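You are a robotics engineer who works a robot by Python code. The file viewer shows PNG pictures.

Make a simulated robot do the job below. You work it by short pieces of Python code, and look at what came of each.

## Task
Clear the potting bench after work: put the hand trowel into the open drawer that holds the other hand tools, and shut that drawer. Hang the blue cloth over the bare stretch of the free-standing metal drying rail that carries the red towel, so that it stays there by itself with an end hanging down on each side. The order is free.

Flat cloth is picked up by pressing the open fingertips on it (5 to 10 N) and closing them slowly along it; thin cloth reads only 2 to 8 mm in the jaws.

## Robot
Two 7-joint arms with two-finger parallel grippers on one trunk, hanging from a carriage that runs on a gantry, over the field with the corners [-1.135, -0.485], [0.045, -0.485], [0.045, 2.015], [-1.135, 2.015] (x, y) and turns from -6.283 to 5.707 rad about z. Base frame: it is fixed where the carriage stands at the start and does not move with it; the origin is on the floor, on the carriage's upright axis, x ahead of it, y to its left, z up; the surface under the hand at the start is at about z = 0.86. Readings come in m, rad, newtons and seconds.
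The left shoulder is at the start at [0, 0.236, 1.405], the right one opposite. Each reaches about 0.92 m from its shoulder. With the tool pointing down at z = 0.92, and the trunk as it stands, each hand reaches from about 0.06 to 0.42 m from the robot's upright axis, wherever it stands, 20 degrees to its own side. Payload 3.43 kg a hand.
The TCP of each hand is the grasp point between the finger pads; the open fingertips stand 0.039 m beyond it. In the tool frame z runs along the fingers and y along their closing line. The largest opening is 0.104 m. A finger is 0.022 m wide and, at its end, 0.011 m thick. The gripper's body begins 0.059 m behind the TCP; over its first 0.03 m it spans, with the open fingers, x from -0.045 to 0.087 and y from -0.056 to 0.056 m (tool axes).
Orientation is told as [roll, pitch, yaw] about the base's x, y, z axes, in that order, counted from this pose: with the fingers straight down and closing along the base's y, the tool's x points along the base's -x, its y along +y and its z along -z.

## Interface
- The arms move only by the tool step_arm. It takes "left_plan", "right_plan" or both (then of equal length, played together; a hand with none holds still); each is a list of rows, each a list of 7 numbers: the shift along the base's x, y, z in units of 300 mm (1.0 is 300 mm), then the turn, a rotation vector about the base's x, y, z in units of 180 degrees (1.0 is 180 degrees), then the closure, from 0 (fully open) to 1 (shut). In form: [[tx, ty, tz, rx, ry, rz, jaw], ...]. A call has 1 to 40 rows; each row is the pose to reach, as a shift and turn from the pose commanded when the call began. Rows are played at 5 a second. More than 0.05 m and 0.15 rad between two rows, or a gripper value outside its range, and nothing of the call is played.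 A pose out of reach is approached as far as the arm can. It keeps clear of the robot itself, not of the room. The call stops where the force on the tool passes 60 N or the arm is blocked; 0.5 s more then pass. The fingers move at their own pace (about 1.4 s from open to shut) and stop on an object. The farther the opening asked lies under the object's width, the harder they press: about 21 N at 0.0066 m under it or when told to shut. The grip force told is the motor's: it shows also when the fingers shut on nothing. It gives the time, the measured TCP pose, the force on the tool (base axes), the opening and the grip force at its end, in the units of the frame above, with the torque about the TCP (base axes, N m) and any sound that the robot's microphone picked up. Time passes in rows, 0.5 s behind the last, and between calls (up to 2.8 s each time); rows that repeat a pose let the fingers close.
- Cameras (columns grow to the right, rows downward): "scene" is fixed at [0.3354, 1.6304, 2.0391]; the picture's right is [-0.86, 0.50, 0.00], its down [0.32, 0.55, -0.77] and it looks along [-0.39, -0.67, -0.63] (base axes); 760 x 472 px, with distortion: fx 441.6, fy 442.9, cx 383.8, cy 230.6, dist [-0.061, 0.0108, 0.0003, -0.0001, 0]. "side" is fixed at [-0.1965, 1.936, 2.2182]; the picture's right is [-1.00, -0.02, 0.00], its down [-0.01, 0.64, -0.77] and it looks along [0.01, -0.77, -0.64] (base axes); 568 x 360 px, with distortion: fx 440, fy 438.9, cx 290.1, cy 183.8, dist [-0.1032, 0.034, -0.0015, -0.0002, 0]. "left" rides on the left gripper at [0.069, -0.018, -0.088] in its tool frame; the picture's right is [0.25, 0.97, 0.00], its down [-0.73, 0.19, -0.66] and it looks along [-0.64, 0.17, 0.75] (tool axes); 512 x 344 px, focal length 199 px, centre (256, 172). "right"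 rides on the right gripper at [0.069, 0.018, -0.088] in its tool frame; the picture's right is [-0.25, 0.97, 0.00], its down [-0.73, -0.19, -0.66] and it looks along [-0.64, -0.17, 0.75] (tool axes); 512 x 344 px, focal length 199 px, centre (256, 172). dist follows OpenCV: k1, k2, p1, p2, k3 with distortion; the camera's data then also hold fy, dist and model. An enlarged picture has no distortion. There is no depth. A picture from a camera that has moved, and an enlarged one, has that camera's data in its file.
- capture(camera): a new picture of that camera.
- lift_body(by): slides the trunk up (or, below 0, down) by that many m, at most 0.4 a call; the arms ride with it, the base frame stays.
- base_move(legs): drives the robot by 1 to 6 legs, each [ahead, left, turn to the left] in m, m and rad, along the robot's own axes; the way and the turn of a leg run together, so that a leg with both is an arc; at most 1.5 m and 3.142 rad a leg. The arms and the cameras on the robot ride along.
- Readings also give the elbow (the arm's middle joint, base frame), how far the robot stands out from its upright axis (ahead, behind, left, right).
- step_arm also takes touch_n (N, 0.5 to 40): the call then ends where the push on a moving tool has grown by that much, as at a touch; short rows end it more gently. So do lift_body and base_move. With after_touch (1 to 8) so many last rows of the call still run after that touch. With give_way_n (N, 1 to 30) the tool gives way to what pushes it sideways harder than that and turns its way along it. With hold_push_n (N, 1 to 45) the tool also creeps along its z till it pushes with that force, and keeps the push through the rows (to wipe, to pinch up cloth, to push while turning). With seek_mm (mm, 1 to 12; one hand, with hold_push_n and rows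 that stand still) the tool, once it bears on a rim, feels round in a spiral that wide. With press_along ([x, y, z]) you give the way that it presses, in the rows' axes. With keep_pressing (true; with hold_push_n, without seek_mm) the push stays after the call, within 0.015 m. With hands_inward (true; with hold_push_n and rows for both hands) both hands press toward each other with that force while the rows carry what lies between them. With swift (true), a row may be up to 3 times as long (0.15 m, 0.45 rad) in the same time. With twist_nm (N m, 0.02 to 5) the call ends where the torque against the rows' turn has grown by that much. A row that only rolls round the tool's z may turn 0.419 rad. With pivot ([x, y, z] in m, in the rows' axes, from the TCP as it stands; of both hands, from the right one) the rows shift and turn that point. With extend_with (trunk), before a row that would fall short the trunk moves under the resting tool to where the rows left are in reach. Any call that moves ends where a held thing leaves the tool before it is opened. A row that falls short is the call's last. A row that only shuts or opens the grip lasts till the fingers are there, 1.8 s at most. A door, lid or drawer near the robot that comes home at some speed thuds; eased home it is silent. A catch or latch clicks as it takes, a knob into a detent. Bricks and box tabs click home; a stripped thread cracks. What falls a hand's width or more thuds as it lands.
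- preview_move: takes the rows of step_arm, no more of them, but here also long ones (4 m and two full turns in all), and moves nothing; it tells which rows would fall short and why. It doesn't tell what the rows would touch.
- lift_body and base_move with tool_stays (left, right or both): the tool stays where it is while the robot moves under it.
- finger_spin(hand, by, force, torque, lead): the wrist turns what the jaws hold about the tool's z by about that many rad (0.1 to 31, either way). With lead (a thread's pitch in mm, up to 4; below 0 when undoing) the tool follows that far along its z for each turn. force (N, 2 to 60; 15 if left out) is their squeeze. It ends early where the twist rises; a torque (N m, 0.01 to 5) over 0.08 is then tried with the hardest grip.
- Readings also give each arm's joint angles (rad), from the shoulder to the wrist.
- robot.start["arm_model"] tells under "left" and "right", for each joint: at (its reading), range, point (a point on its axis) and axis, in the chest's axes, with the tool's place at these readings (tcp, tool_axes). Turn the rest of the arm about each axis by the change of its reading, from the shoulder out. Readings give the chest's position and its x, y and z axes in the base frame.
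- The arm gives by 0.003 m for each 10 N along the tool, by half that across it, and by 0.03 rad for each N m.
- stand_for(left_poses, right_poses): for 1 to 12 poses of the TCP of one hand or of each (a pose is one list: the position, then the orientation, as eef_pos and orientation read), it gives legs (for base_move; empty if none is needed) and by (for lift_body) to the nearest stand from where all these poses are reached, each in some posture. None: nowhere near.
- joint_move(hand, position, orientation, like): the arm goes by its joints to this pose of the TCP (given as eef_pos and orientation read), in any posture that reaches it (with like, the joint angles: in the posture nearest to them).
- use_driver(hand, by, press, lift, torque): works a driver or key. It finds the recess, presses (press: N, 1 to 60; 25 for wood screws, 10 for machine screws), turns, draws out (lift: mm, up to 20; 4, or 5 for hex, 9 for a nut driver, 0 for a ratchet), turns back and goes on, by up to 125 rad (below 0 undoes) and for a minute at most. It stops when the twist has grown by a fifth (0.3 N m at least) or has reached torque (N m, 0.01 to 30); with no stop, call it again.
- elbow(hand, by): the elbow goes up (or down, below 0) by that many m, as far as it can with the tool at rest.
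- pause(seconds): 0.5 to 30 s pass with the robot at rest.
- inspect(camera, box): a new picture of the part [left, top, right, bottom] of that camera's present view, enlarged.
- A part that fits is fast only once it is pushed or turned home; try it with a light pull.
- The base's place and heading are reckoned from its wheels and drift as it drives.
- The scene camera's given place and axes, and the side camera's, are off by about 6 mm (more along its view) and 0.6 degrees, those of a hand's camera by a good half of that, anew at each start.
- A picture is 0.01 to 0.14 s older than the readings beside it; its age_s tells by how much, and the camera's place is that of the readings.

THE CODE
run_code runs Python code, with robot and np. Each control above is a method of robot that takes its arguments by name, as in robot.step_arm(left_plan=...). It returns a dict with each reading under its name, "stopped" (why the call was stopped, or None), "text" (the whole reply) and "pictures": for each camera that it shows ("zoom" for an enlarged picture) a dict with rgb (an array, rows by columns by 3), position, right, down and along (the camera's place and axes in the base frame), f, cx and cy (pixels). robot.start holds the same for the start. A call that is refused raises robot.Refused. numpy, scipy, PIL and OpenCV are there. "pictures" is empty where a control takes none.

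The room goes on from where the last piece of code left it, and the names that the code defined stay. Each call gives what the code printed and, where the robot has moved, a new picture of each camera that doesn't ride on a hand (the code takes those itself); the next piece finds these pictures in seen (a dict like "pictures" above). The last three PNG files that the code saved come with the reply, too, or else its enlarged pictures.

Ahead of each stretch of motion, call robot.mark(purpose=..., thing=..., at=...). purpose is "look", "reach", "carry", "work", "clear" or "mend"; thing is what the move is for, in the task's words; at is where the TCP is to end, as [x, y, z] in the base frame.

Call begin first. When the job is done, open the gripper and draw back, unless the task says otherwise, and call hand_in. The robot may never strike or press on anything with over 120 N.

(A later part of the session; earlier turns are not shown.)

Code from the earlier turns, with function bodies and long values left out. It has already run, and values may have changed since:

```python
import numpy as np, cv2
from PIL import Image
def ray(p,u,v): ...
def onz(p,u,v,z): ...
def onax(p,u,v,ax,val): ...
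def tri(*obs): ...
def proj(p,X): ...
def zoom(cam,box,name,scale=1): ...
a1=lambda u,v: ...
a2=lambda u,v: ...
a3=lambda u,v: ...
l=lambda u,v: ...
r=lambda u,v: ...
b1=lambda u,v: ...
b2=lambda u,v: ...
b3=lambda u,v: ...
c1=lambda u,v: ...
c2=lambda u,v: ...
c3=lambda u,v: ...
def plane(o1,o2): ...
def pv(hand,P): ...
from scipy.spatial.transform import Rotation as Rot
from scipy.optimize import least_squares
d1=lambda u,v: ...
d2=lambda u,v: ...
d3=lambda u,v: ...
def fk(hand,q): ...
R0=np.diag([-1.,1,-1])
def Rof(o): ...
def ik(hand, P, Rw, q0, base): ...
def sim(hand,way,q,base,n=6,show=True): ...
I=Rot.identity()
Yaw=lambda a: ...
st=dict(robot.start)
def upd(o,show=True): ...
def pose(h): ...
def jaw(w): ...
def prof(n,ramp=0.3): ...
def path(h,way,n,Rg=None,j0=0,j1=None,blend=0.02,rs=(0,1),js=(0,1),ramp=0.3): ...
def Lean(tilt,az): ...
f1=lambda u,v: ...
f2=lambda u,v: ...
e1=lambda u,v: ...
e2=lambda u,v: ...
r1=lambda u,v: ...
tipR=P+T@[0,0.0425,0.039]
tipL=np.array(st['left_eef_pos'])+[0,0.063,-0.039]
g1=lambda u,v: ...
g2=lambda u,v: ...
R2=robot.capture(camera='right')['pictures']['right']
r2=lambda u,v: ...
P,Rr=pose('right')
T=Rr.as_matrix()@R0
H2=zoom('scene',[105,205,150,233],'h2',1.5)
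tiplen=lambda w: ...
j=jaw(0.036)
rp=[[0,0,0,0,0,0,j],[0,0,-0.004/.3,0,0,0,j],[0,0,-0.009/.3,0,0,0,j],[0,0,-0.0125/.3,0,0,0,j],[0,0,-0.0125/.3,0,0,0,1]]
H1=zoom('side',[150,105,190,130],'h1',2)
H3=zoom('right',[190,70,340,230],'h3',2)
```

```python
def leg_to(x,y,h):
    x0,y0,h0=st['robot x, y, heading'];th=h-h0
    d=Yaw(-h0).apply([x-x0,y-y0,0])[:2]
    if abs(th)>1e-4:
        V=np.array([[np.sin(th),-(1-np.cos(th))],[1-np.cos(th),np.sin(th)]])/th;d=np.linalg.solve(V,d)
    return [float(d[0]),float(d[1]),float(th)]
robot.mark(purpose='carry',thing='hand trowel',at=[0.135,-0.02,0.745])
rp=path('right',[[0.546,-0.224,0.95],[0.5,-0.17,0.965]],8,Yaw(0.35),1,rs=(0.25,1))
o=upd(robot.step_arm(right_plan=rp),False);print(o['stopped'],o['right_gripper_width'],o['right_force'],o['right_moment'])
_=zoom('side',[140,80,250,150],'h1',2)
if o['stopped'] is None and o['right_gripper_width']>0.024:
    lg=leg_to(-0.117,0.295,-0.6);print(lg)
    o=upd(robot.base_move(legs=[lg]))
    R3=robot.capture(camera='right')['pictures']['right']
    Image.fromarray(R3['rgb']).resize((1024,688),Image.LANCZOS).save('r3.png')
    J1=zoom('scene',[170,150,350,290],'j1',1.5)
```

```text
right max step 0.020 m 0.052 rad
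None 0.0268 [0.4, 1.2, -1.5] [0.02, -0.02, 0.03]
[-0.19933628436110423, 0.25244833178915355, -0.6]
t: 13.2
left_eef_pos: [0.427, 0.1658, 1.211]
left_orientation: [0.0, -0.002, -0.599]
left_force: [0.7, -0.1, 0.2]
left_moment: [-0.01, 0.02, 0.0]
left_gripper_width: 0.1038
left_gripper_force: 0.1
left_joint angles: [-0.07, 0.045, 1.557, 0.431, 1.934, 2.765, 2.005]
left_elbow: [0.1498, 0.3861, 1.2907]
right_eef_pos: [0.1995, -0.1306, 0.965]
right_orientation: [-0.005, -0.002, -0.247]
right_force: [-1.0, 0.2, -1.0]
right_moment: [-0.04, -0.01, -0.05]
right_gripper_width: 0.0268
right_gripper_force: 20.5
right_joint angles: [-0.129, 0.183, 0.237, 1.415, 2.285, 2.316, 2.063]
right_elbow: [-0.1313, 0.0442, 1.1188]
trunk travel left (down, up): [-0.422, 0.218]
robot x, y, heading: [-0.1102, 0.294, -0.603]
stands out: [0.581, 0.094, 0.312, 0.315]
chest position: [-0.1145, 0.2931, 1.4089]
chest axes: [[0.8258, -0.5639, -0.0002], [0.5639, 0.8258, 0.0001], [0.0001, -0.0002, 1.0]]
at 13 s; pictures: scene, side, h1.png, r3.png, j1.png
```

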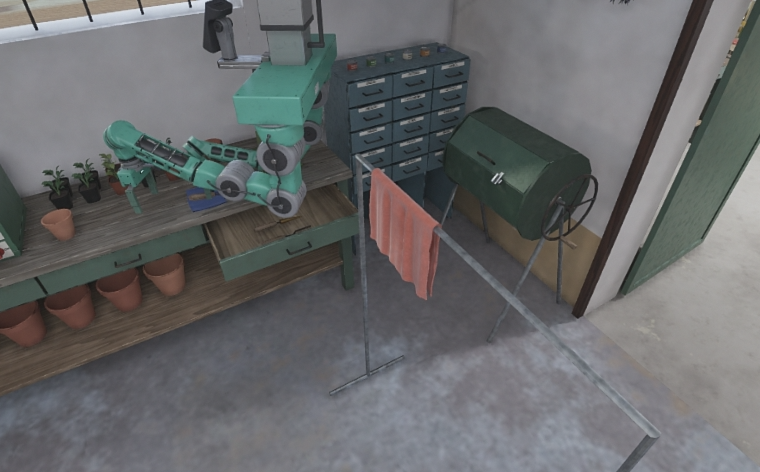

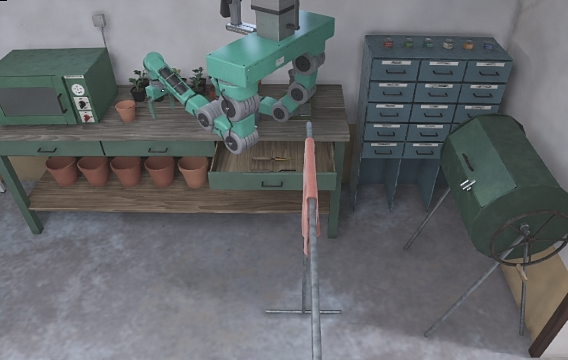

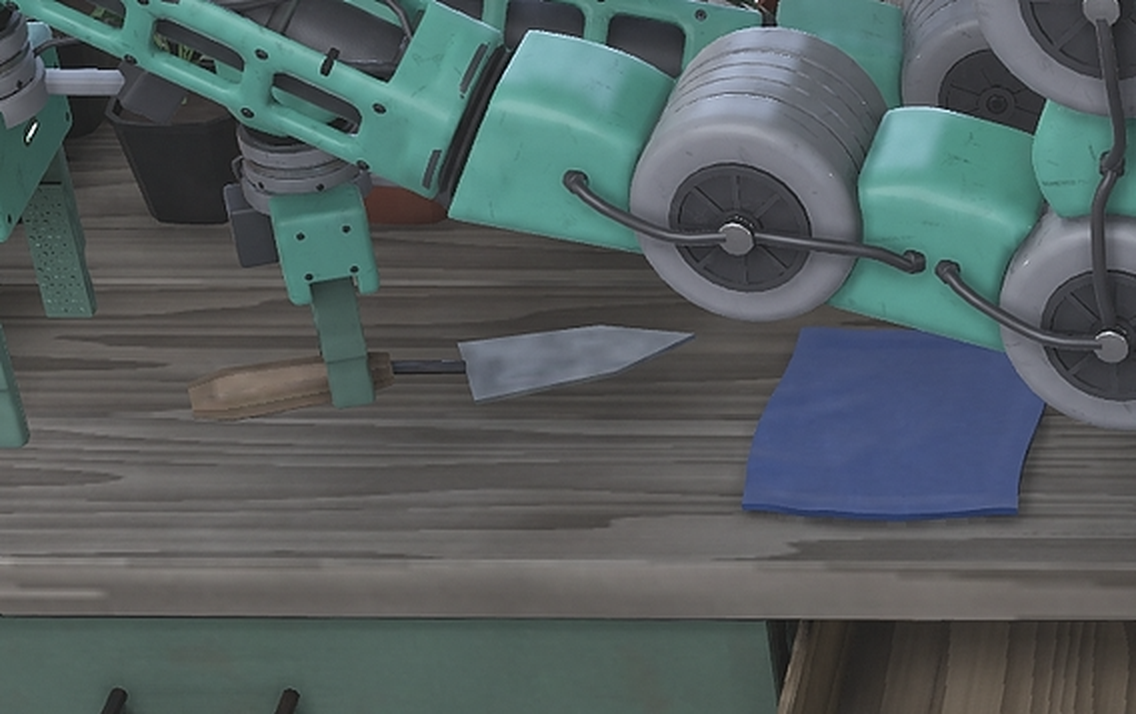

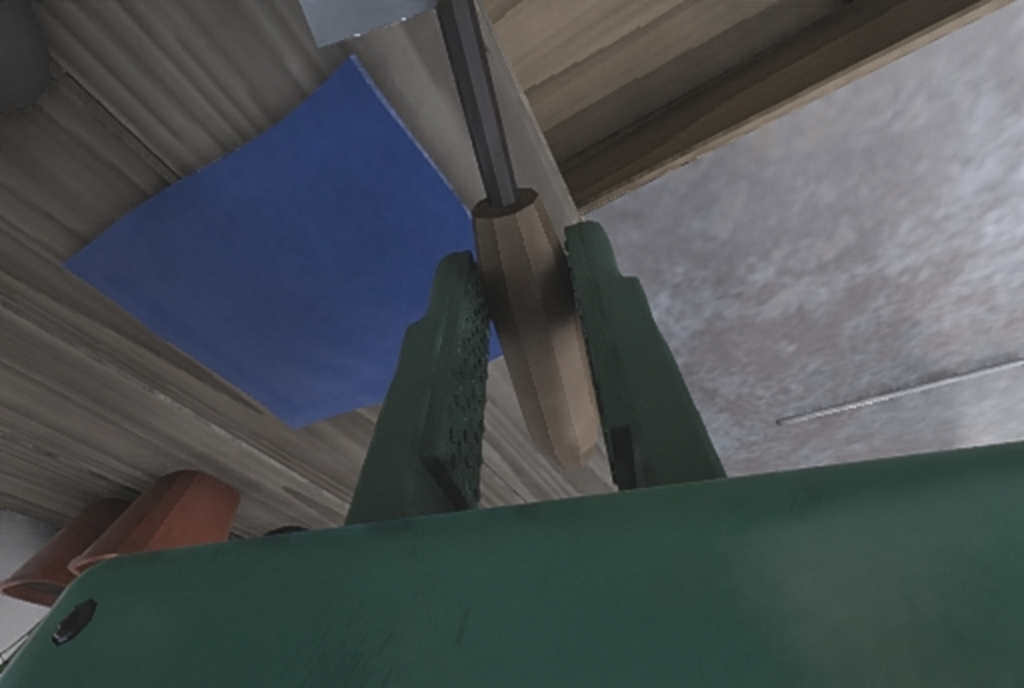

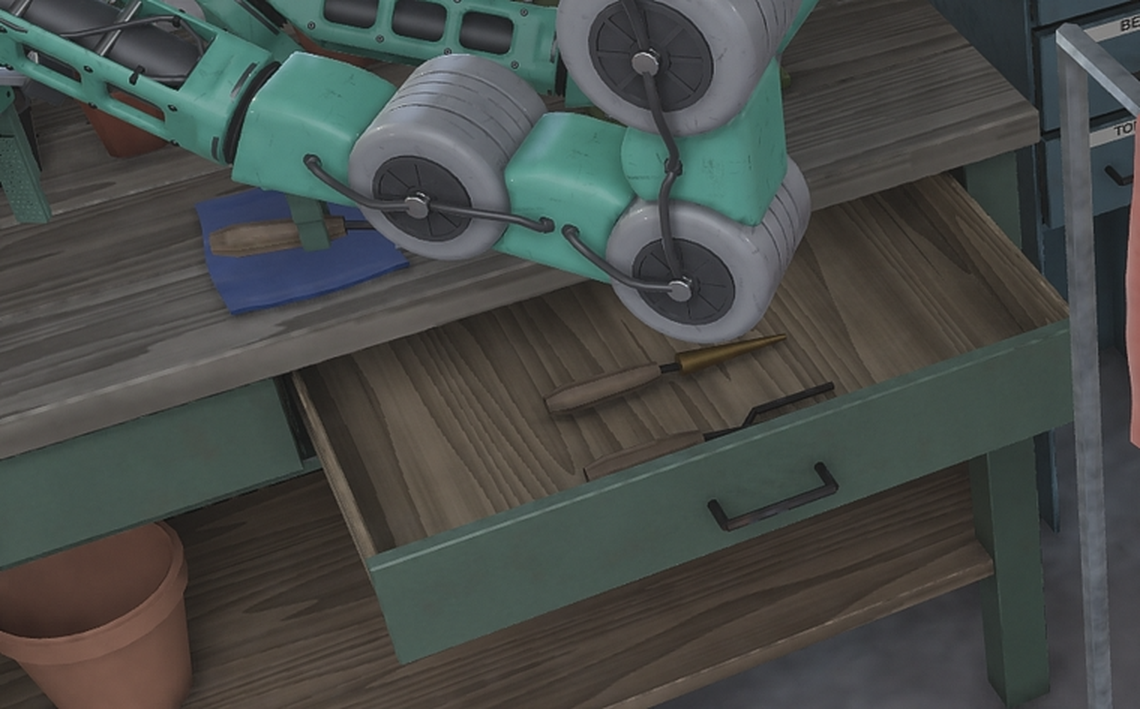

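```python
print(robot.preview_move(right_plan=[[0,-0.35/.3,0,0,0,0,1]])['text'])
tR=tipR+[0,0,0.0086];hf=np.array([0.519,-0.2295,0.880])
OBS={'side':[(a1(282,211),[0.472,-0.006,1.0833]),(f2(294,296),tR),(f2(76,358),tipL),(a1(346,327),hf)],
     'scene':[(a3(538,163),[0.472,-0.006,1.0833]),(g1(518,424),tR),(g1(465,577),tipL),(a3(511,365),hf)]}
def adj(p,x):
    q=dict(p);Rc=Rot.from_rotvec(x[:3])
    for k in('right','down','along'): q[k]=Rc.apply(p[k])
    q['position']=np.array(p['position'])+x[3:];return q
COR={}
def fit():
    for c,ob in OBS.items():
        def res(x):
            out=[x[:3]/0.008,x[3:]/0.006]
            for (p,u,v),X in ob:
                o_,d_=ray(adj(p,x),u,v);out.append(np.cross(np.array(X)-o_,d_)/0.002)
            return np.concatenate(out)
        s=least_squares(res,np.zeros(6));COR[c]=s.x;print(c,s.x,np.abs(s.fun[6:]).max()*0.002)
fit()
def fx(ob):
    p,u,v=ob;c='scene' if p['position'][0]>0 else 'side';return adj(p,COR[c]),u,v
T2=lambda *o:tri(*[fx(x) for x in o])
j1=lambda u,v:(J1,u/1.5,v/1.5); r3=lambda u,v:(R3,u/2,v/2)
print('front top',T2(b1(104,323),b2(162,553)))
print('handle',T2(b1(511,422),b2(606,498)),T2(b1(659,422),b2(741,449)))
print('closed handle',onz(*fx(a1(279,630)),0.761),onz(*fx(a1(289,594)),0.761),'open',onz(*fx(b1(511,422)),0.761))
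print('dibber',T2(b1(436,214),b2(380,348)),T2(b1(580,216),b2(522,304)),T2(b1(751,227),b2(680,262)))
for n_,q in [('dib end',(548,404)),('dib front',(660,371)),('fork end',(586,474)),('fork front',(704,438)),('tine root',(750,412)),('tine tip',(833,386))]: print(n_,onz(*fx(j1(*q)),0.731 if 'tine' not in n_ else 0.724))
print('wall',onz(*fx(b1(184,84)),0.812),onz(*fx(b1(131,309)),0.812))
print('edge',onz(*fx(a1(1100,466)),0.865),onz(*r3(520,85),0.865))
print('cloth hand',[onz(*r3(*q),0.869) for q in [(64,264),(353,56),(296,429)]])
print('cloth fixed',[onz(*fx(g2(*q)),0.869) for q in [(691,168),(822,448),(228,289),(330,584),(585,517)]])
print('rail',T2(c1(373,58),c3(531,69)),T2(c1(704,359),c3(548,521)))
```

```text
right hand would fall short: row 1 (row 1: the arm is stretched; short by 0.081 m and 0.0 rad; no clear posture reaches the last pose from here; with extend_with the robot looks for a place from which the rows are in reach)
side [-0.005   0.0014 -0.0017  0.0027  0.0008  0.0012] 0.003413043157751483
scene [-0.006   0.0025 -0.0004  0.0027  0.0007 -0.0014] 0.0028709092954725957
front top (array([0.2582, 0.1714, 0.8179]), [0.0012, 0.0012])
handle (array([-0.0226,  0.2073,  0.7646]), [0.0004, 0.0004]) (array([-0.1244,  0.2018,  0.7609]), [0.0009, 0.0009])
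closed handle [ 0.5511 -0.0941  0.761 ] [ 0.5537 -0.1297  0.761 ] open [-0.0222  0.2024  0.761 ]
dibber (array([ 0.0544, -0.0736,  0.7334]), [0.0011, 0.0011]) (array([-0.0556, -0.0693,  0.7356]), [0.0017, 0.0017]) (array([-0.1855, -0.0754,  0.7224]), [0.0018, 0.0018])
dib end [ 0.0521 -0.0761  0.731 ]
dib front [-0.0562 -0.0711  0.731 ]
fork end [0.0533 0.0403 0.731 ]
fork front [-0.0571  0.0458  0.731 ]
tine root [-0.1103  0.0228  0.724 ]
tine tip [-0.1934  0.0257  0.724 ]
wall [ 0.2468 -0.1316  0.812 ] [0.2441 0.146  0.812 ]
edge [ 0.0785 -0.1141  0.865 ] [ 0.164  -0.1066  0.865 ]
cloth hand [array([ 0.1187, -0.3532,  0.869 ]), array([ 0.1251, -0.1571,  0.869 ]), array([ 0.2766, -0.3586,  0.869 ])]
cloth fixed [array([ 0.1229, -0.3569,  0.869 ]), array([ 0.1282, -0.1618,  0.869 ]), array([ 0.2795, -0.3598,  0.869 ]), array([ 0.285 , -0.1658,  0.869 ]), array([ 0.2053, -0.1618,  0.869 ])]
rail (array([-0.2433,  0.4616,  1.3116]), [0.0011, 0.0011]) (array([-0.245 ,  0.9114,  1.3119]), [0.0011, 0.0011])
at 13 s; pictures: scene, side
```

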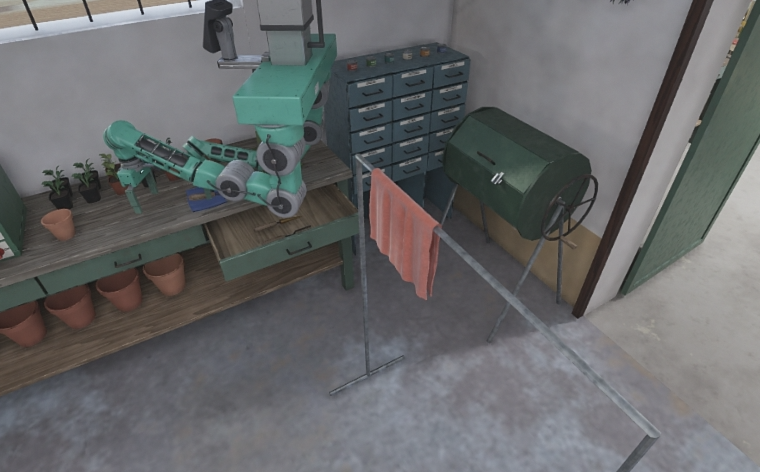

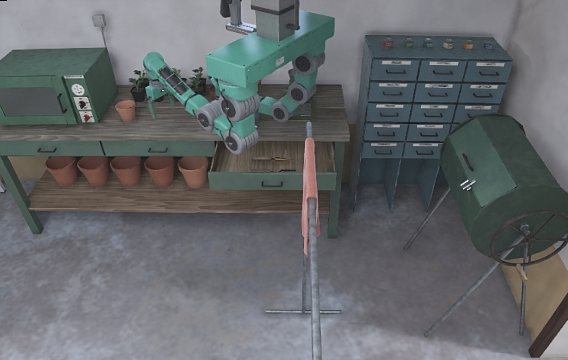

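```python
rp=path('right',[[0.13,-0.015,0.94],[0.13,-0.015,0.765]],13,Yaw(0.0),1,rs=(0,0.45),blend=0.022)
t=robot.preview_move(right_plan=rp)['text'];print(t)
if t.startswith('every'):
    o=upd(robot.step_arm(right_plan=rp),False);print(o['stopped'],o['right_eef_pos'],o['right_force'])
    if o['stopped'] is None and o['right_force'][2]<2:
        rp=[[0,0,-0.004*k/.3,0,0,0,1] for k in range(1,9)]
        o=upd(robot.step_arm(right_plan=rp,touch_n=3))
    R4=robot.capture(camera='right')['pictures']['right']
    Image.fromarray(R4['rgb']).resize((1024,688),Image.LANCZOS).save('r4.png')
    J2=zoom('scene',[195,185,325,266],'j2',1.5)
    J3=zoom('side',[200,130,300,193],'j3',2)
```

```text
right max step 0.031 m 0.054 rad
every row is in reach
None [0.1302, -0.0147, 0.7651] [0.3, 0.6, -2.1]
t: 18.0
left_eef_pos: [0.427, 0.1659, 1.2111]
left_orientation: [0.0, 0.0, -0.6]
left_force: [-0.2, -0.1, 0.2]
left_moment: [-0.01, 0.01, 0.05]
left_gripper_width: 0.1038
left_gripper_force: 0.1
left_joint angles: [-0.07, 0.047, 1.557, 0.431, 1.934, 2.765, 2.004]
left_elbow: [0.1499, 0.3836, 1.2872]
right_eef_pos: [0.1308, -0.0148, 0.7443]
right_orientation: [-0.002, 0.001, 0.002]
right_force: [0.7, -0.9, -1.0]
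right_moment: [-0.03, -0.02, -0.04]
right_gripper_width: 0.0268
right_gripper_force: 20.8
right_joint angles: [-0.309, 0.003, -0.002, 1.328, 2.67, 1.587, 2.381]
right_elbow: [-0.2129, 0.089, 1.0861]
right joints allow a turn about the tool's z of: [0.524, -5.411]
trunk travel left (down, up): [-0.422, 0.218]
robot x, y, heading: [-0.1103, 0.2945, -0.603]
stands out: [0.581, 0.094, 0.312, 0.325]
chest position: [-0.1145, 0.2934, 1.4088]
chest axes: [[0.8256, -0.5642, 0.0], [0.5642, 0.8256, 0.0], [0.0, 0.0, 1.0]]
stopped in row 7 (right hand): the force on the tool changed by as much as was asked; the commanded pose now lies on the row's line, as far along as the tool got
at 18 s; pictures: scene, side, r4.png, j2.png, j3.png
```

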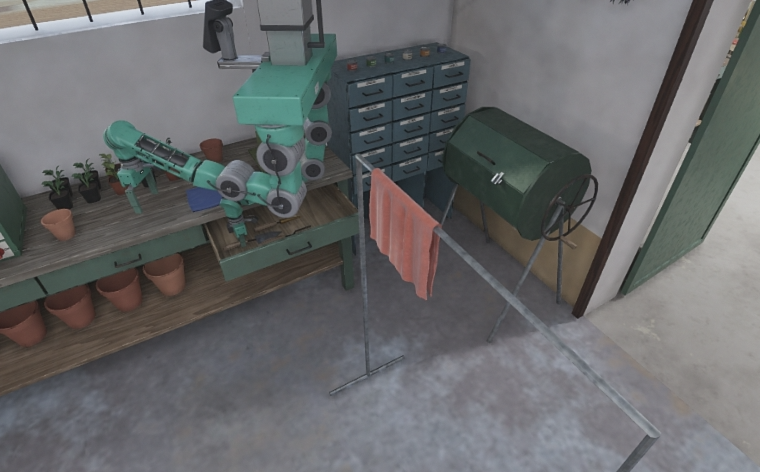

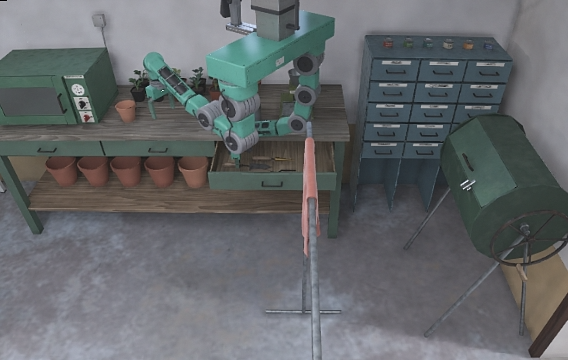

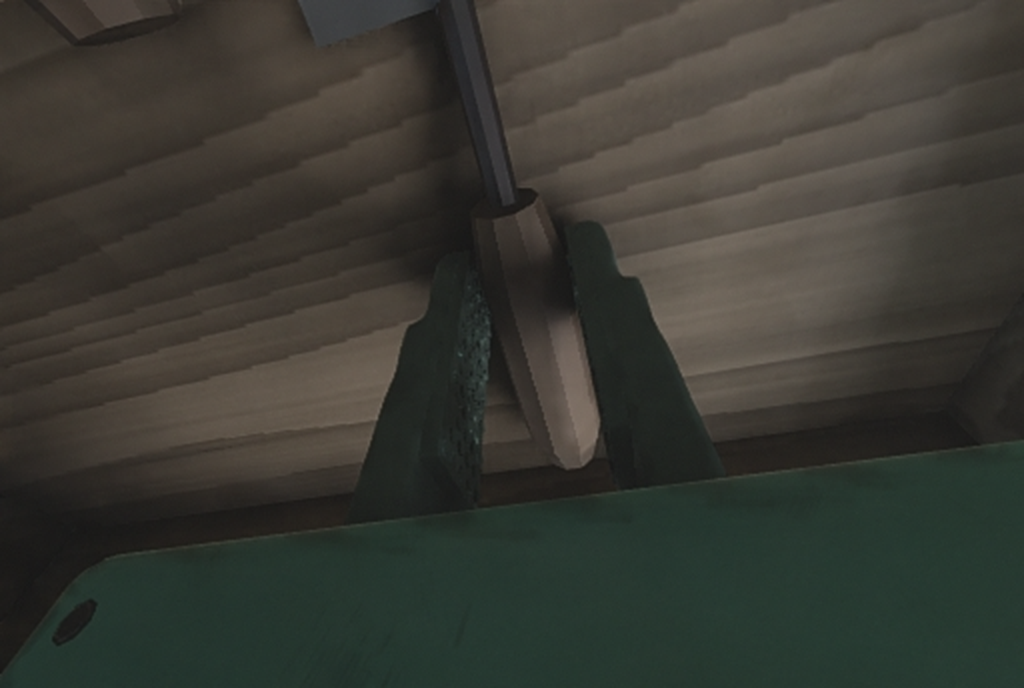

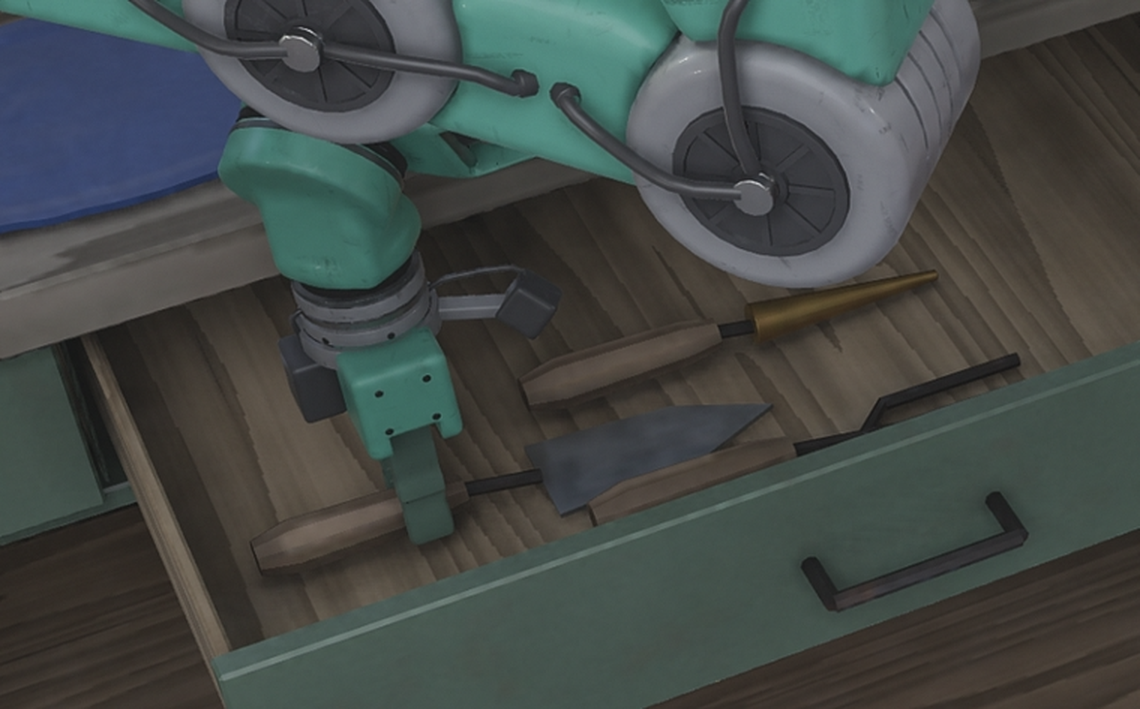

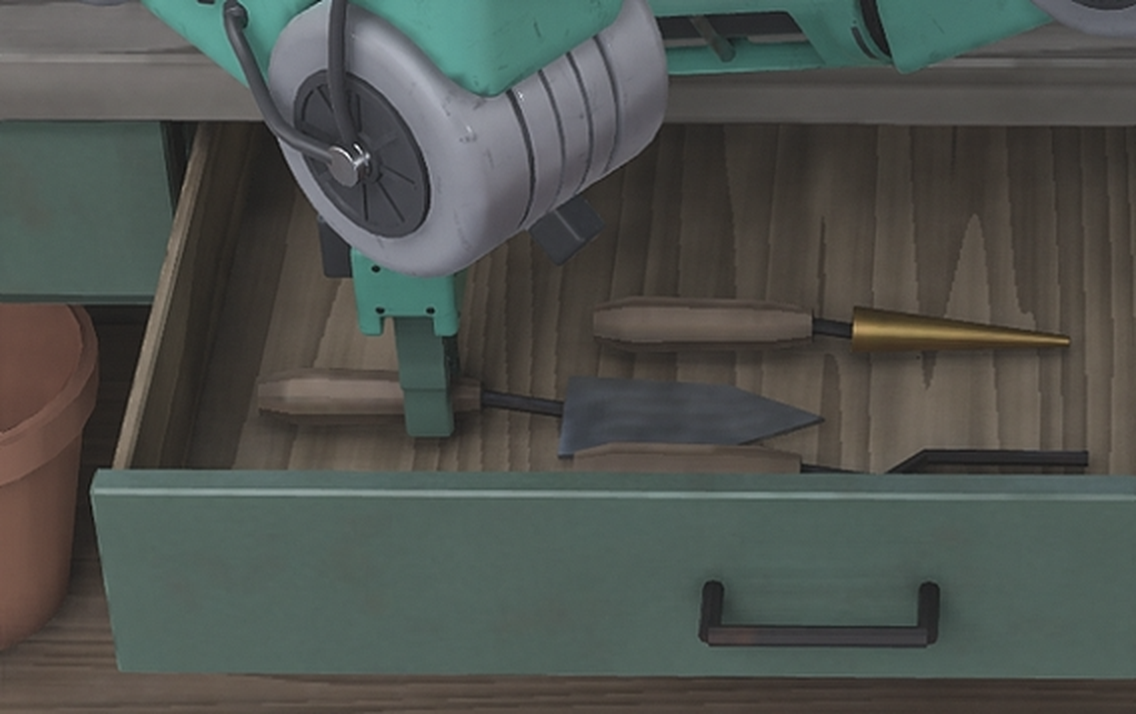

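```python
Lp=Lean(38,-90)
def cat(*parts): return [r for p in parts for r in p]
def row(h,P,Rg,j):
    P0,Ra=pose(h);return [float(x) for x in np.r_[(np.array(P)-P0)/.3,(Rg*Ra.inv()).as_rotvec()/np.pi,j]]
b=[-0.1145,0.2934,-0.6,1.409]
for yw in [0.3,0.45,0.6]:
    Rs=Lp*Yaw(yw)
    way=[([0.13,-0.015,0.87],I),([-0.06,0.255,0.87],Rs),([-0.06,0.245,0.753],Rs),([-0.06,0.08,0.753],Lp*Yaw(yw*0.5)),([-0.06,-0.085,0.753],Lp)]
    print(yw,robot.preview_move(right_plan=[row('right',P_,R_,1) for P_,R_ in way])['text'])
    sim('right',[pose('right')]+way,st['right_joint angles'],b)
```

```text
0.3 right hand would fall short: row 3, 4, 5 (row 3: joint 7 at its end (1 is at the shoulder); short by 0.003 m and 0.0 rad; another posture of the arm reaches the last pose; with extend_with the robot looks for a place from which the rows are in reach)
[ 0.13  -0.015  0.87 ] err 0.000 q [-0.31 -0.15  0.17  1.64  2.46  2.04  2.17] j3 [-0.27  0.11  1.25] elb [-0.23  0.09  1.09] wr [ 0.13 -0.01  1.08]
[-0.06   0.255  0.87 ] err 0.001 q [-1.59 -0.42  0.41  1.52  1.47  2.84  2.47] j3 [-0.28  0.04  1.26] elb [-0.26  0.07  1.1 ] wr [-0.06  0.39  1.04]
[-0.06   0.245  0.753] err 0.047 q [-1.57 -0.03 -0.21  1.49  1.96  2.27  3.  ] j3 [-0.25  0.09  1.25] elb [-0.25  0.09  1.08] wr [-0.06  0.38  0.92]
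[-0.06   0.08   0.753] err 0.078 q [-1.13 -0.35 -0.23  1.77  1.97  1.91  3.  ] j3 [-0.3   0.07  1.26] elb [-0.35  0.04  1.1 ] wr [-0.06  0.21  0.93]
[-0.06  -0.085  0.753] err 0.049 q [-0.33 -0.42 -0.23  1.8   2.05  1.27  2.86] j3 [-0.31  0.12  1.26] elb [-0.38  0.13  1.11] wr [-0.06  0.05  0.92]
0.45 every row is in reach
[ 0.13  -0.015  0.87 ] err 0.000 q [-0.31 -0.15  0.17  1.64  2.46  2.04  2.17] j3 [-0.27  0.11  1.25] elb [-0.23  0.09  1.09] wr [ 0.13 -0.01  1.08]
[-0.06   0.255  0.87 ] err 0.001 q [-1.59 -0.42  0.42  1.51  1.48  2.84  2.32] j3 [-0.28  0.04  1.26] elb [-0.26  0.07  1.1 ] wr [-0.06  0.39  1.04]
[-0.06   0.245  0.753] err 0.000 q [-1.58 -0.18  0.09  1.31  1.98  2.23  2.9 ] j3 [-0.26  0.07  1.25] elb [-0.25  0.09  1.09] wr [-0.06  0.38  0.92]
[-0.06   0.08   0.753] err 0.000 q [-1.14 -0.5   0.06  1.6   1.98  1.89  2.98] j3 [-0.31  0.06  1.27] elb [-0.34  0.04  1.1 ] wr [-0.06  0.21  0.92]
[-0.06  -0.085  0.753] err 0.000 q [-0.33 -0.55  0.04  1.66  2.05  1.27  2.86] j3 [-0.33  0.12  1.27] elb [-0.38  0.13  1.11] wr [-0.06  0.05  0.92]
0.6 every row is in reach
[ 0.13  -0.015  0.87 ] err 0.000 q [-0.31 -0.15  0.17  1.64  2.46  2.04  2.17] j3 [-0.27  0.11  1.25] elb [-0.23  0.09  1.09] wr [ 0.13 -0.01  1.08]
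[-0.06   0.255  0.87 ] err 0.001 q [-1.59 -0.43  0.43  1.5   1.48  2.83  2.18] j3 [-0.28  0.04  1.26] elb [-0.26  0.07  1.1 ] wr [-0.06  0.39  1.04]
[-0.06   0.245  0.753] err 0.000 q [-1.58 -0.18  0.1   1.31  1.98  2.23  2.75] j3 [-0.26  0.07  1.25] elb [-0.25  0.09  1.09] wr [-0.06  0.38  0.92]
[-0.06   0.08   0.753] err 0.000 q [-1.14 -0.5   0.07  1.6   1.98  1.89  2.9 ] j3 [-0.31  0.06  1.27] elb [-0.34  0.04  1.1 ] wr [-0.06  0.21  0.92]
[-0.06  -0.085  0.753] err 0.000 q [-0.33 -0.56  0.04  1.66  2.05  1.27  2.86] j3 [-0.33  0.12  1.27] elb [-0.38  0.13  1.11] wr [-0.06  0.05  0.92]
at 18 s; pictures: scene, side
```

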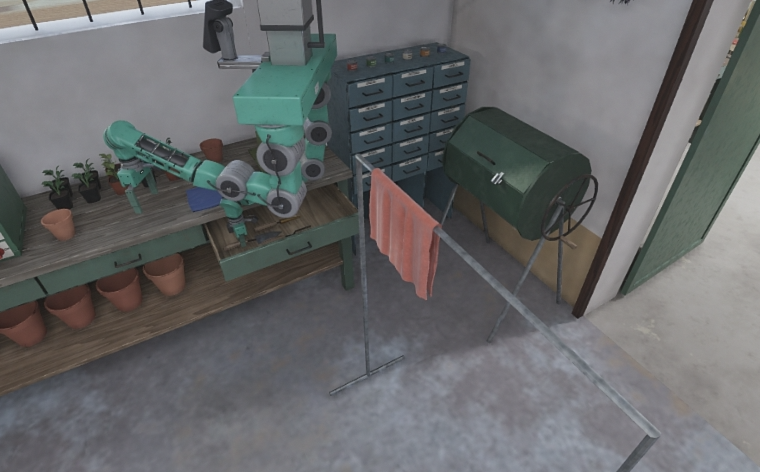

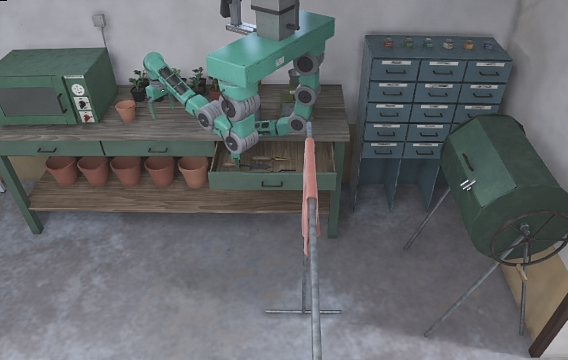

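```python
Rs=Lp*Yaw(0.52)
j=jaw(0.043)
robot.mark(purpose='clear',thing='hand trowel',at=[0.131,-0.015,0.746])
o=upd(robot.step_arm(right_plan=[[0,0,0,0,0,0,j]]),False);print(o['stopped'],o['right_gripper_width'],o['right_force'])
rp=path('right',[[0.128,-0.01,0.865],[-0.06,0.265,0.875],[-0.062,0.243,0.753]],20,Rs,j,1,rs=(0.15,0.95),js=(0.2,0.7),blend=0.025,ramp=0.25)
W=np.array(rp)[:,:3]*.3+pose('right')[0];print(W.round(3))
t=robot.preview_move(right_plan=rp)['text'];print(t)
if t.startswith('every') and o['right_gripper_width']>0.038:
    robot.mark(purpose='reach',thing='drawer',at=[-0.062,0.243,0.753])
    o=upd(robot.step_arm(right_plan=rp))
    R5=robot.capture(camera='right')['pictures']['right']
    Image.fromarray(R5['rgb']).resize((1024,688),Image.LANCZOS).save('r5.png')
    J2=zoom('scene',[205,195,355,289],'j2',1.5)
    J3=zoom('side',[210,140,320,210],'j3',2)
```

```text
None 0.0429 [0.1, -0.2, -0.8]
right max step 0.035 m 0.064 rad
[[ 0.131 -0.014  0.75 ]
 [ 0.13  -0.014  0.766]
 [ 0.13  -0.013  0.791]
 [ 0.129 -0.011  0.821]
 [ 0.125 -0.005  0.85 ]
 [ 0.112  0.014  0.864]
 [ 0.093  0.041  0.867]
 [ 0.073  0.071  0.868]
 [ 0.053  0.1    0.869]
 [ 0.033  0.129  0.87 ]
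 [ 0.013  0.158  0.871]
 [-0.007  0.187  0.872]
 [-0.027  0.216  0.873]
 [-0.045  0.243  0.872]
 [-0.057  0.258  0.858]
 [-0.061  0.256  0.829]
 [-0.061  0.251  0.799]
 [-0.062  0.247  0.774]
 [-0.062  0.244  0.758]
 [-0.062  0.243  0.753]]
every row is in reach
t: 23.5
left_eef_pos: [0.4269, 0.1657, 1.2111]
left_orientation: [0.0, 0.0, -0.6]
left_force: [-0.1, 0.0, -0.3]
left_moment: [0.02, -0.01, 0.01]
left_gripper_width: 0.1038
left_gripper_force: 0.2
left_joint angles: [-0.07, 0.045, 1.557, 0.431, 1.936, 2.765, 2.005]
left_elbow: [0.1499, 0.3836, 1.2872]
right_eef_pos: [-0.0622, 0.2436, 0.7539]
right_orientation: [-0.596, 0.309, 0.419]
right_force: [0.3, -0.3, 0.0]
right_moment: [-0.01, 0.01, 0.02]
right_gripper_width: 0.0001
right_gripper_force: 20.1
right_joint angles: [-1.576, -0.157, 0.024, 1.36, 1.977, 2.243, 2.822]
right_elbow: [-0.255, 0.0962, 1.0827]
right joints allow a turn about the tool's z of: [0.175, -5.934]
trunk travel left (down, up): [-0.422, 0.218]
robot x, y, heading: [-0.1103, 0.2945, -0.604]
stands out: [0.581, 0.094, 0.311, 0.321]
chest position: [-0.1146, 0.2933, 1.409]
chest axes: [[0.8256, -0.5643, 0.0], [0.5643, 0.8256, -0.0002], [0.0001, 0.0001, 1.0]]
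at 23 s; pictures: scene, side, r5.png, j2.png, j3.png
```

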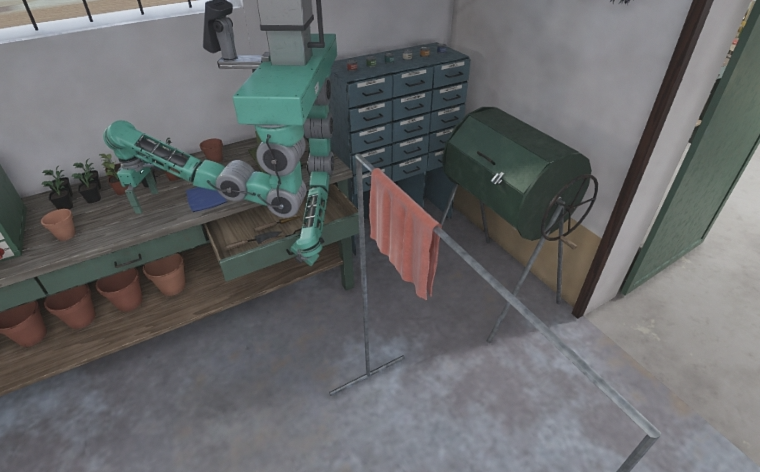

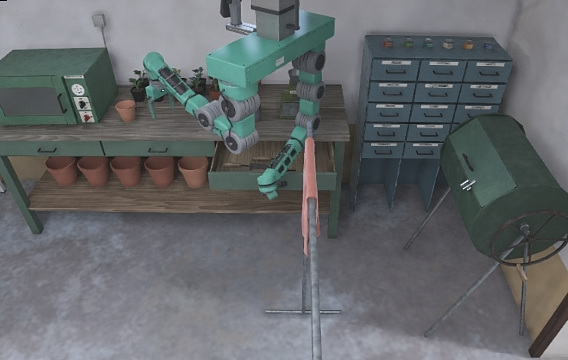

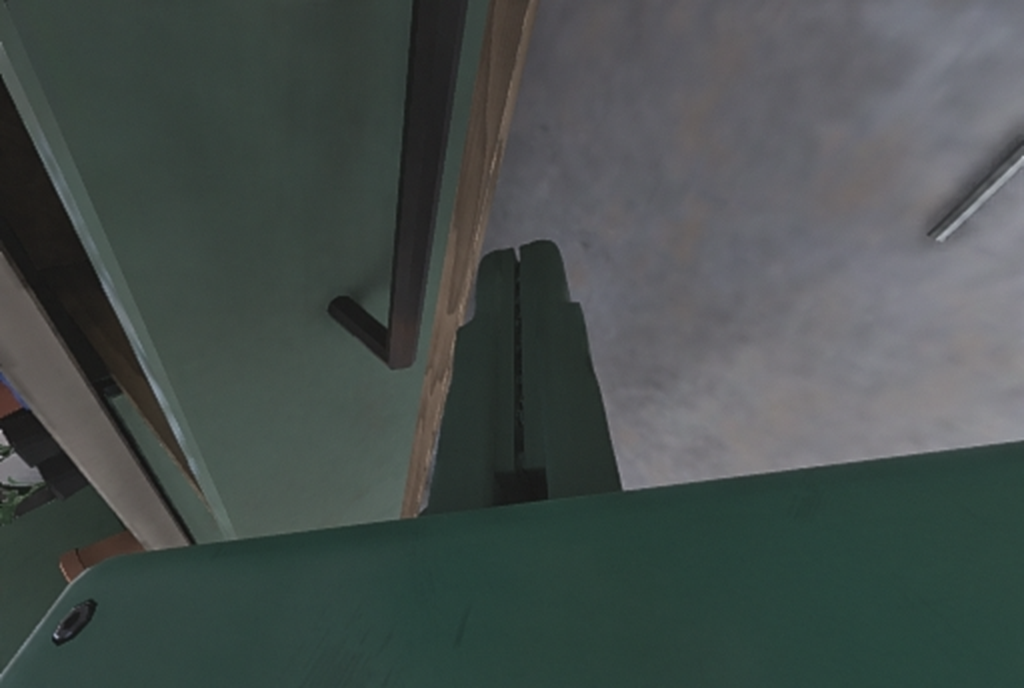

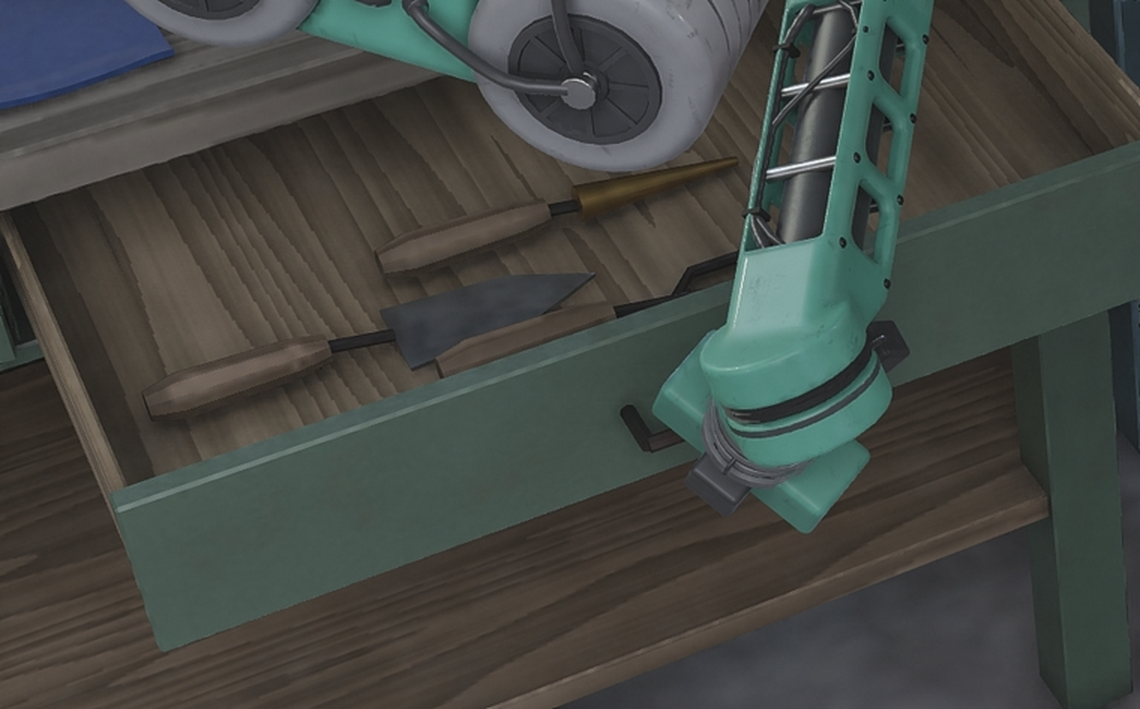

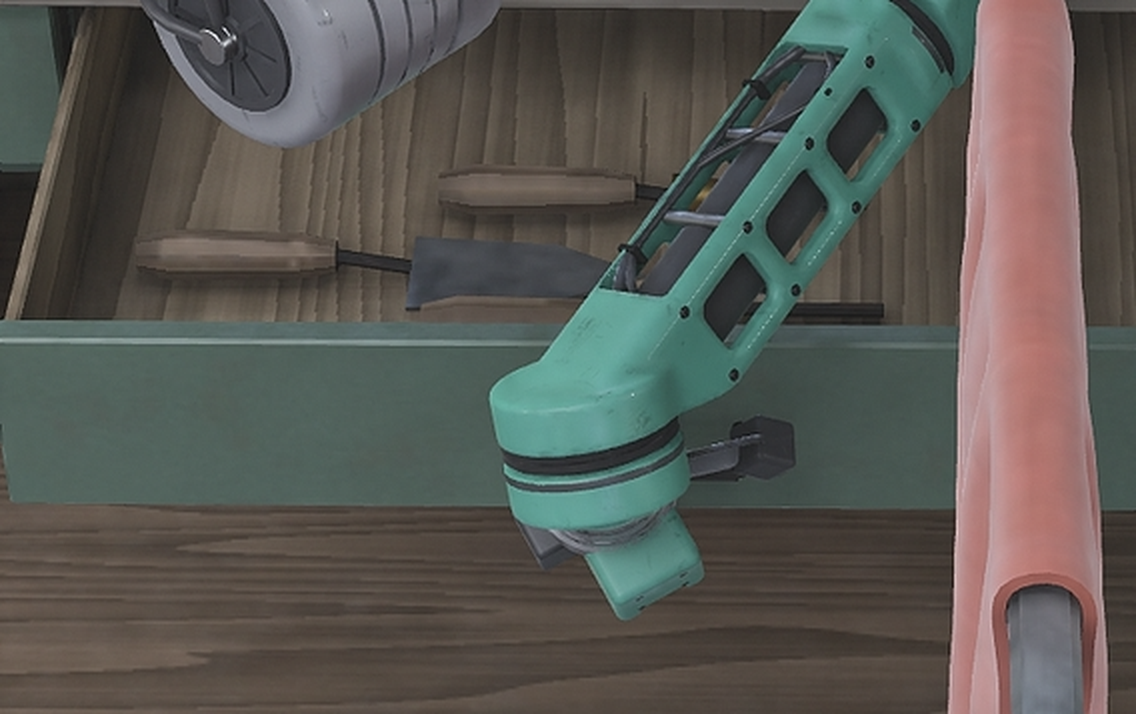

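```python
r5=lambda u,v:(R5,u/2,v/2)
bar=onax(*r5(400,357),0,-0.024);print('bar',bar,tri(r5(400,357),fx(b1(511,422)),fx(b2(606,498))))
P0=pose('right')[0]
v=np.r_[0.006,0.007,0.006,0.006,0.009,0.014,0.02,[0.025]*7,0.02,0.014,0.008,0.005];v*= (P0[1]+0.044)/v.sum()
rp=[[0,float(-s/.3),0,0,0,0,1] for s in np.cumsum(v)]
t=robot.preview_move(right_plan=rp+[[0,-0.34/.3,0,0,0,0,1]])['text'];print(t)
if t.startswith('every') and abs(bar[2]-0.762)<0.012:
    robot.mark(purpose='work',thing='drawer',at=[-0.062,-0.073,0.754])
    o=upd(robot.step_arm(right_plan=rp))
    R6=robot.capture(camera='right')['pictures']['right']
    Image.fromarray(R6['rgb']).resize((1024,688),Image.LANCZOS).save('r6.png')
    J2=zoom('scene',[185,160,365,272],'j2',1.5)
```

```text
bar [-0.024   0.2053  0.7585] (array([-0.0231,  0.2036,  0.7599]), [0.0023, 0.0018, 0.0009])
every row is in reach
t: 27.4
left_eef_pos: [0.4274, 0.1667, 1.2118]
left_orientation: [0.002, 0.0, -0.6]
left_force: [-0.6, 0.6, 0.0]
left_moment: [0.0, -0.02, 0.0]
left_gripper_width: 0.1038
left_gripper_force: 0.0
left_joint angles: [-0.07, 0.045, 1.557, 0.431, 1.934, 2.765, 2.004]
left_elbow: [0.1499, 0.3836, 1.2872]
right_eef_pos: [-0.0605, -0.04, 0.751]
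right_orientation: [-0.587, 0.306, 0.424]
right_force: [3.2, 8.5, -7.7]
right_moment: [0.05, -0.03, 0.08]
right_gripper_width: 0.0001
right_gripper_force: 20.3
right_joint angles: [-0.538, -0.562, 0.005, 1.693, 2.025, 1.415, 2.45]
right_elbow: [-0.3859, 0.1062, 1.1144]
right joints allow a turn about the tool's z of: [0.524, -5.411]
trunk travel left (down, up): [-0.422, 0.218]
robot x, y, heading: [-0.1102, 0.2945, -0.603]
stands out: [0.581, 0.202, 0.313, 0.38]
chest position: [-0.1149, 0.2957, 1.409]
chest axes: [[0.8256, -0.5642, -0.0005], [0.5642, 0.8256, 0.0018], [-0.0006, -0.0018, 1.0]]
at 27 s; pictures: scene, side, r6.png, j2.png
```

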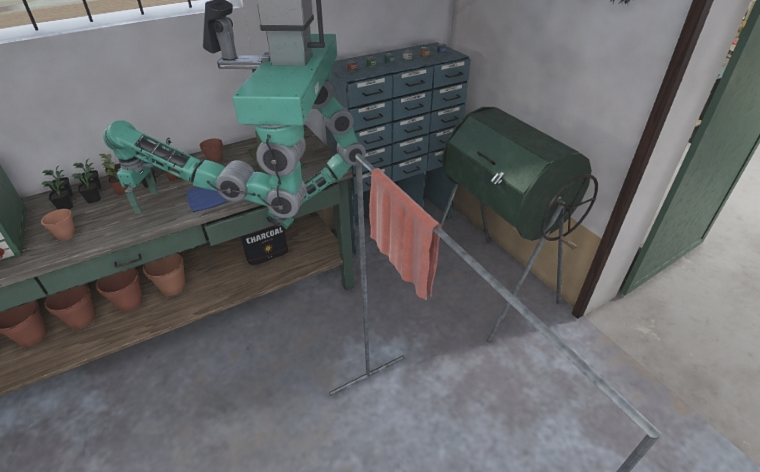

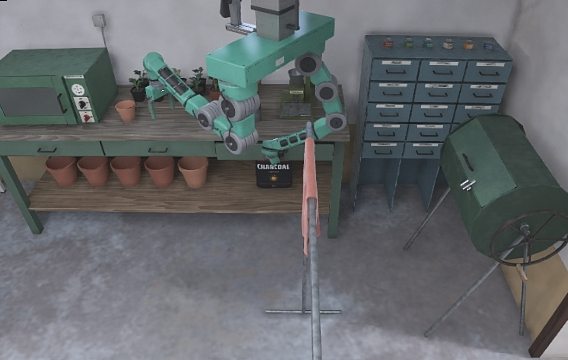

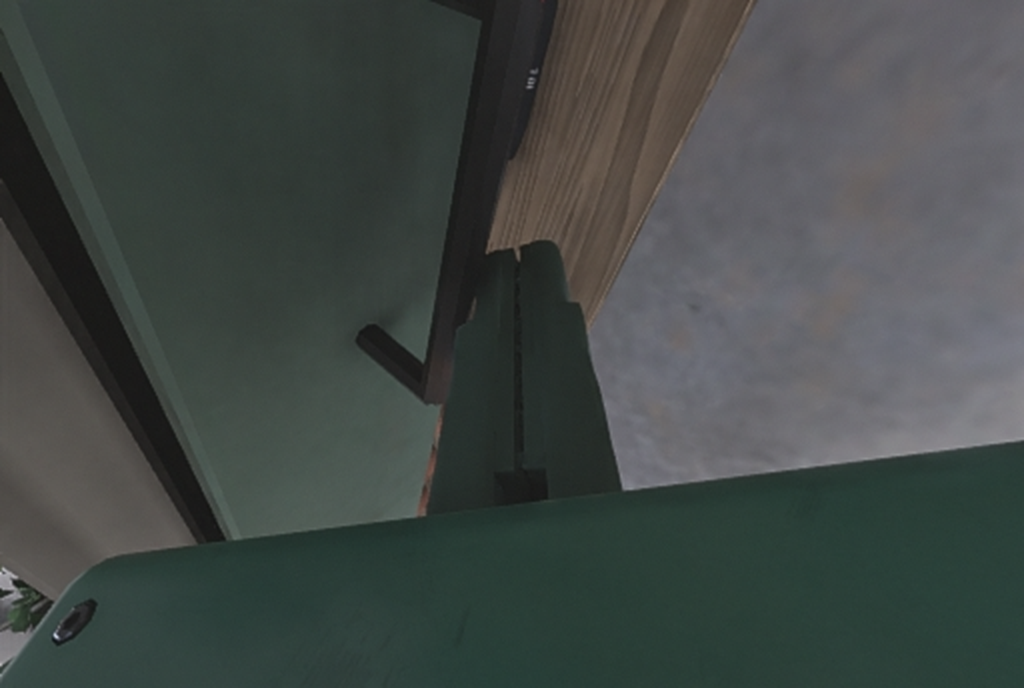

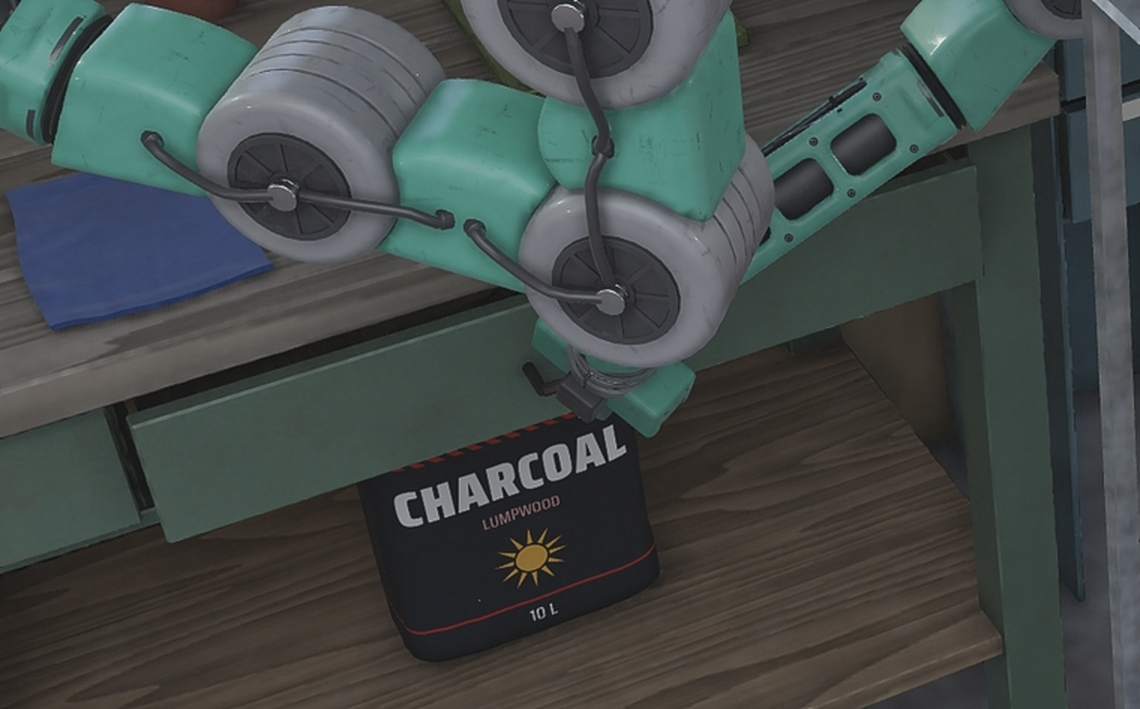

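```python
rp=[[0,-0.004*k/.3,0,0,0,0,1] for k in range(1,14)]
o=upd(robot.step_arm(right_plan=rp,touch_n=12))
R6=robot.capture(camera='right')['pictures']['right']
Image.fromarray(R6['rgb']).resize((1024,688),Image.LANCZOS).save('r6.png')
J2=zoom('scene',[175,180,325,273],'j2',1.5)
J3=zoom('side',[130,120,350,200],'j3',2)
```

```text
t: 30.3
left_eef_pos: [0.4273, 0.1663, 1.2119]
left_orientation: [0.002, 0.0, -0.6]
left_force: [-0.2, 0.1, 0.4]
left_moment: [0.0, 0.01, 0.02]
left_gripper_width: 0.1038
left_gripper_force: 0.1
left_joint angles: [-0.07, 0.047, 1.557, 0.431, 1.934, 2.765, 2.004]
left_elbow: [0.1499, 0.3836, 1.2872]
right_eef_pos: [-0.0619, -0.0756, 0.75]
right_orientation: [-0.587, 0.305, 0.424]
right_force: [3.9, 9.4, -4.2]
right_moment: [0.02, -0.03, 0.05]
right_gripper_width: 0.0001
right_gripper_force: 21.0
right_joint angles: [-0.351, -0.548, 0.007, 1.681, 2.054, 1.278, 2.356]
right_elbow: [-0.3807, 0.1318, 1.1144]
right joints allow a turn about the tool's z of: [0.524, -5.411]
trunk travel left (down, up): [-0.422, 0.218]
robot x, y, heading: [-0.1103, 0.2944, -0.604]
stands out: [0.581, 0.206, 0.313, 0.347]
chest position: [-0.1149, 0.2954, 1.4091]
chest axes: [[0.8256, -0.5643, -0.0005], [0.5643, 0.8256, 0.0016], [-0.0005, -0.0016, 1.0]]
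heard: thud
stopped in row 12 (right hand): the force on the tool changed by as much as was asked; the commanded pose now lies on the row's line, as far along as the tool got
at 30 s; pictures: scene, side, r6.png, j2.png, j3.png
```

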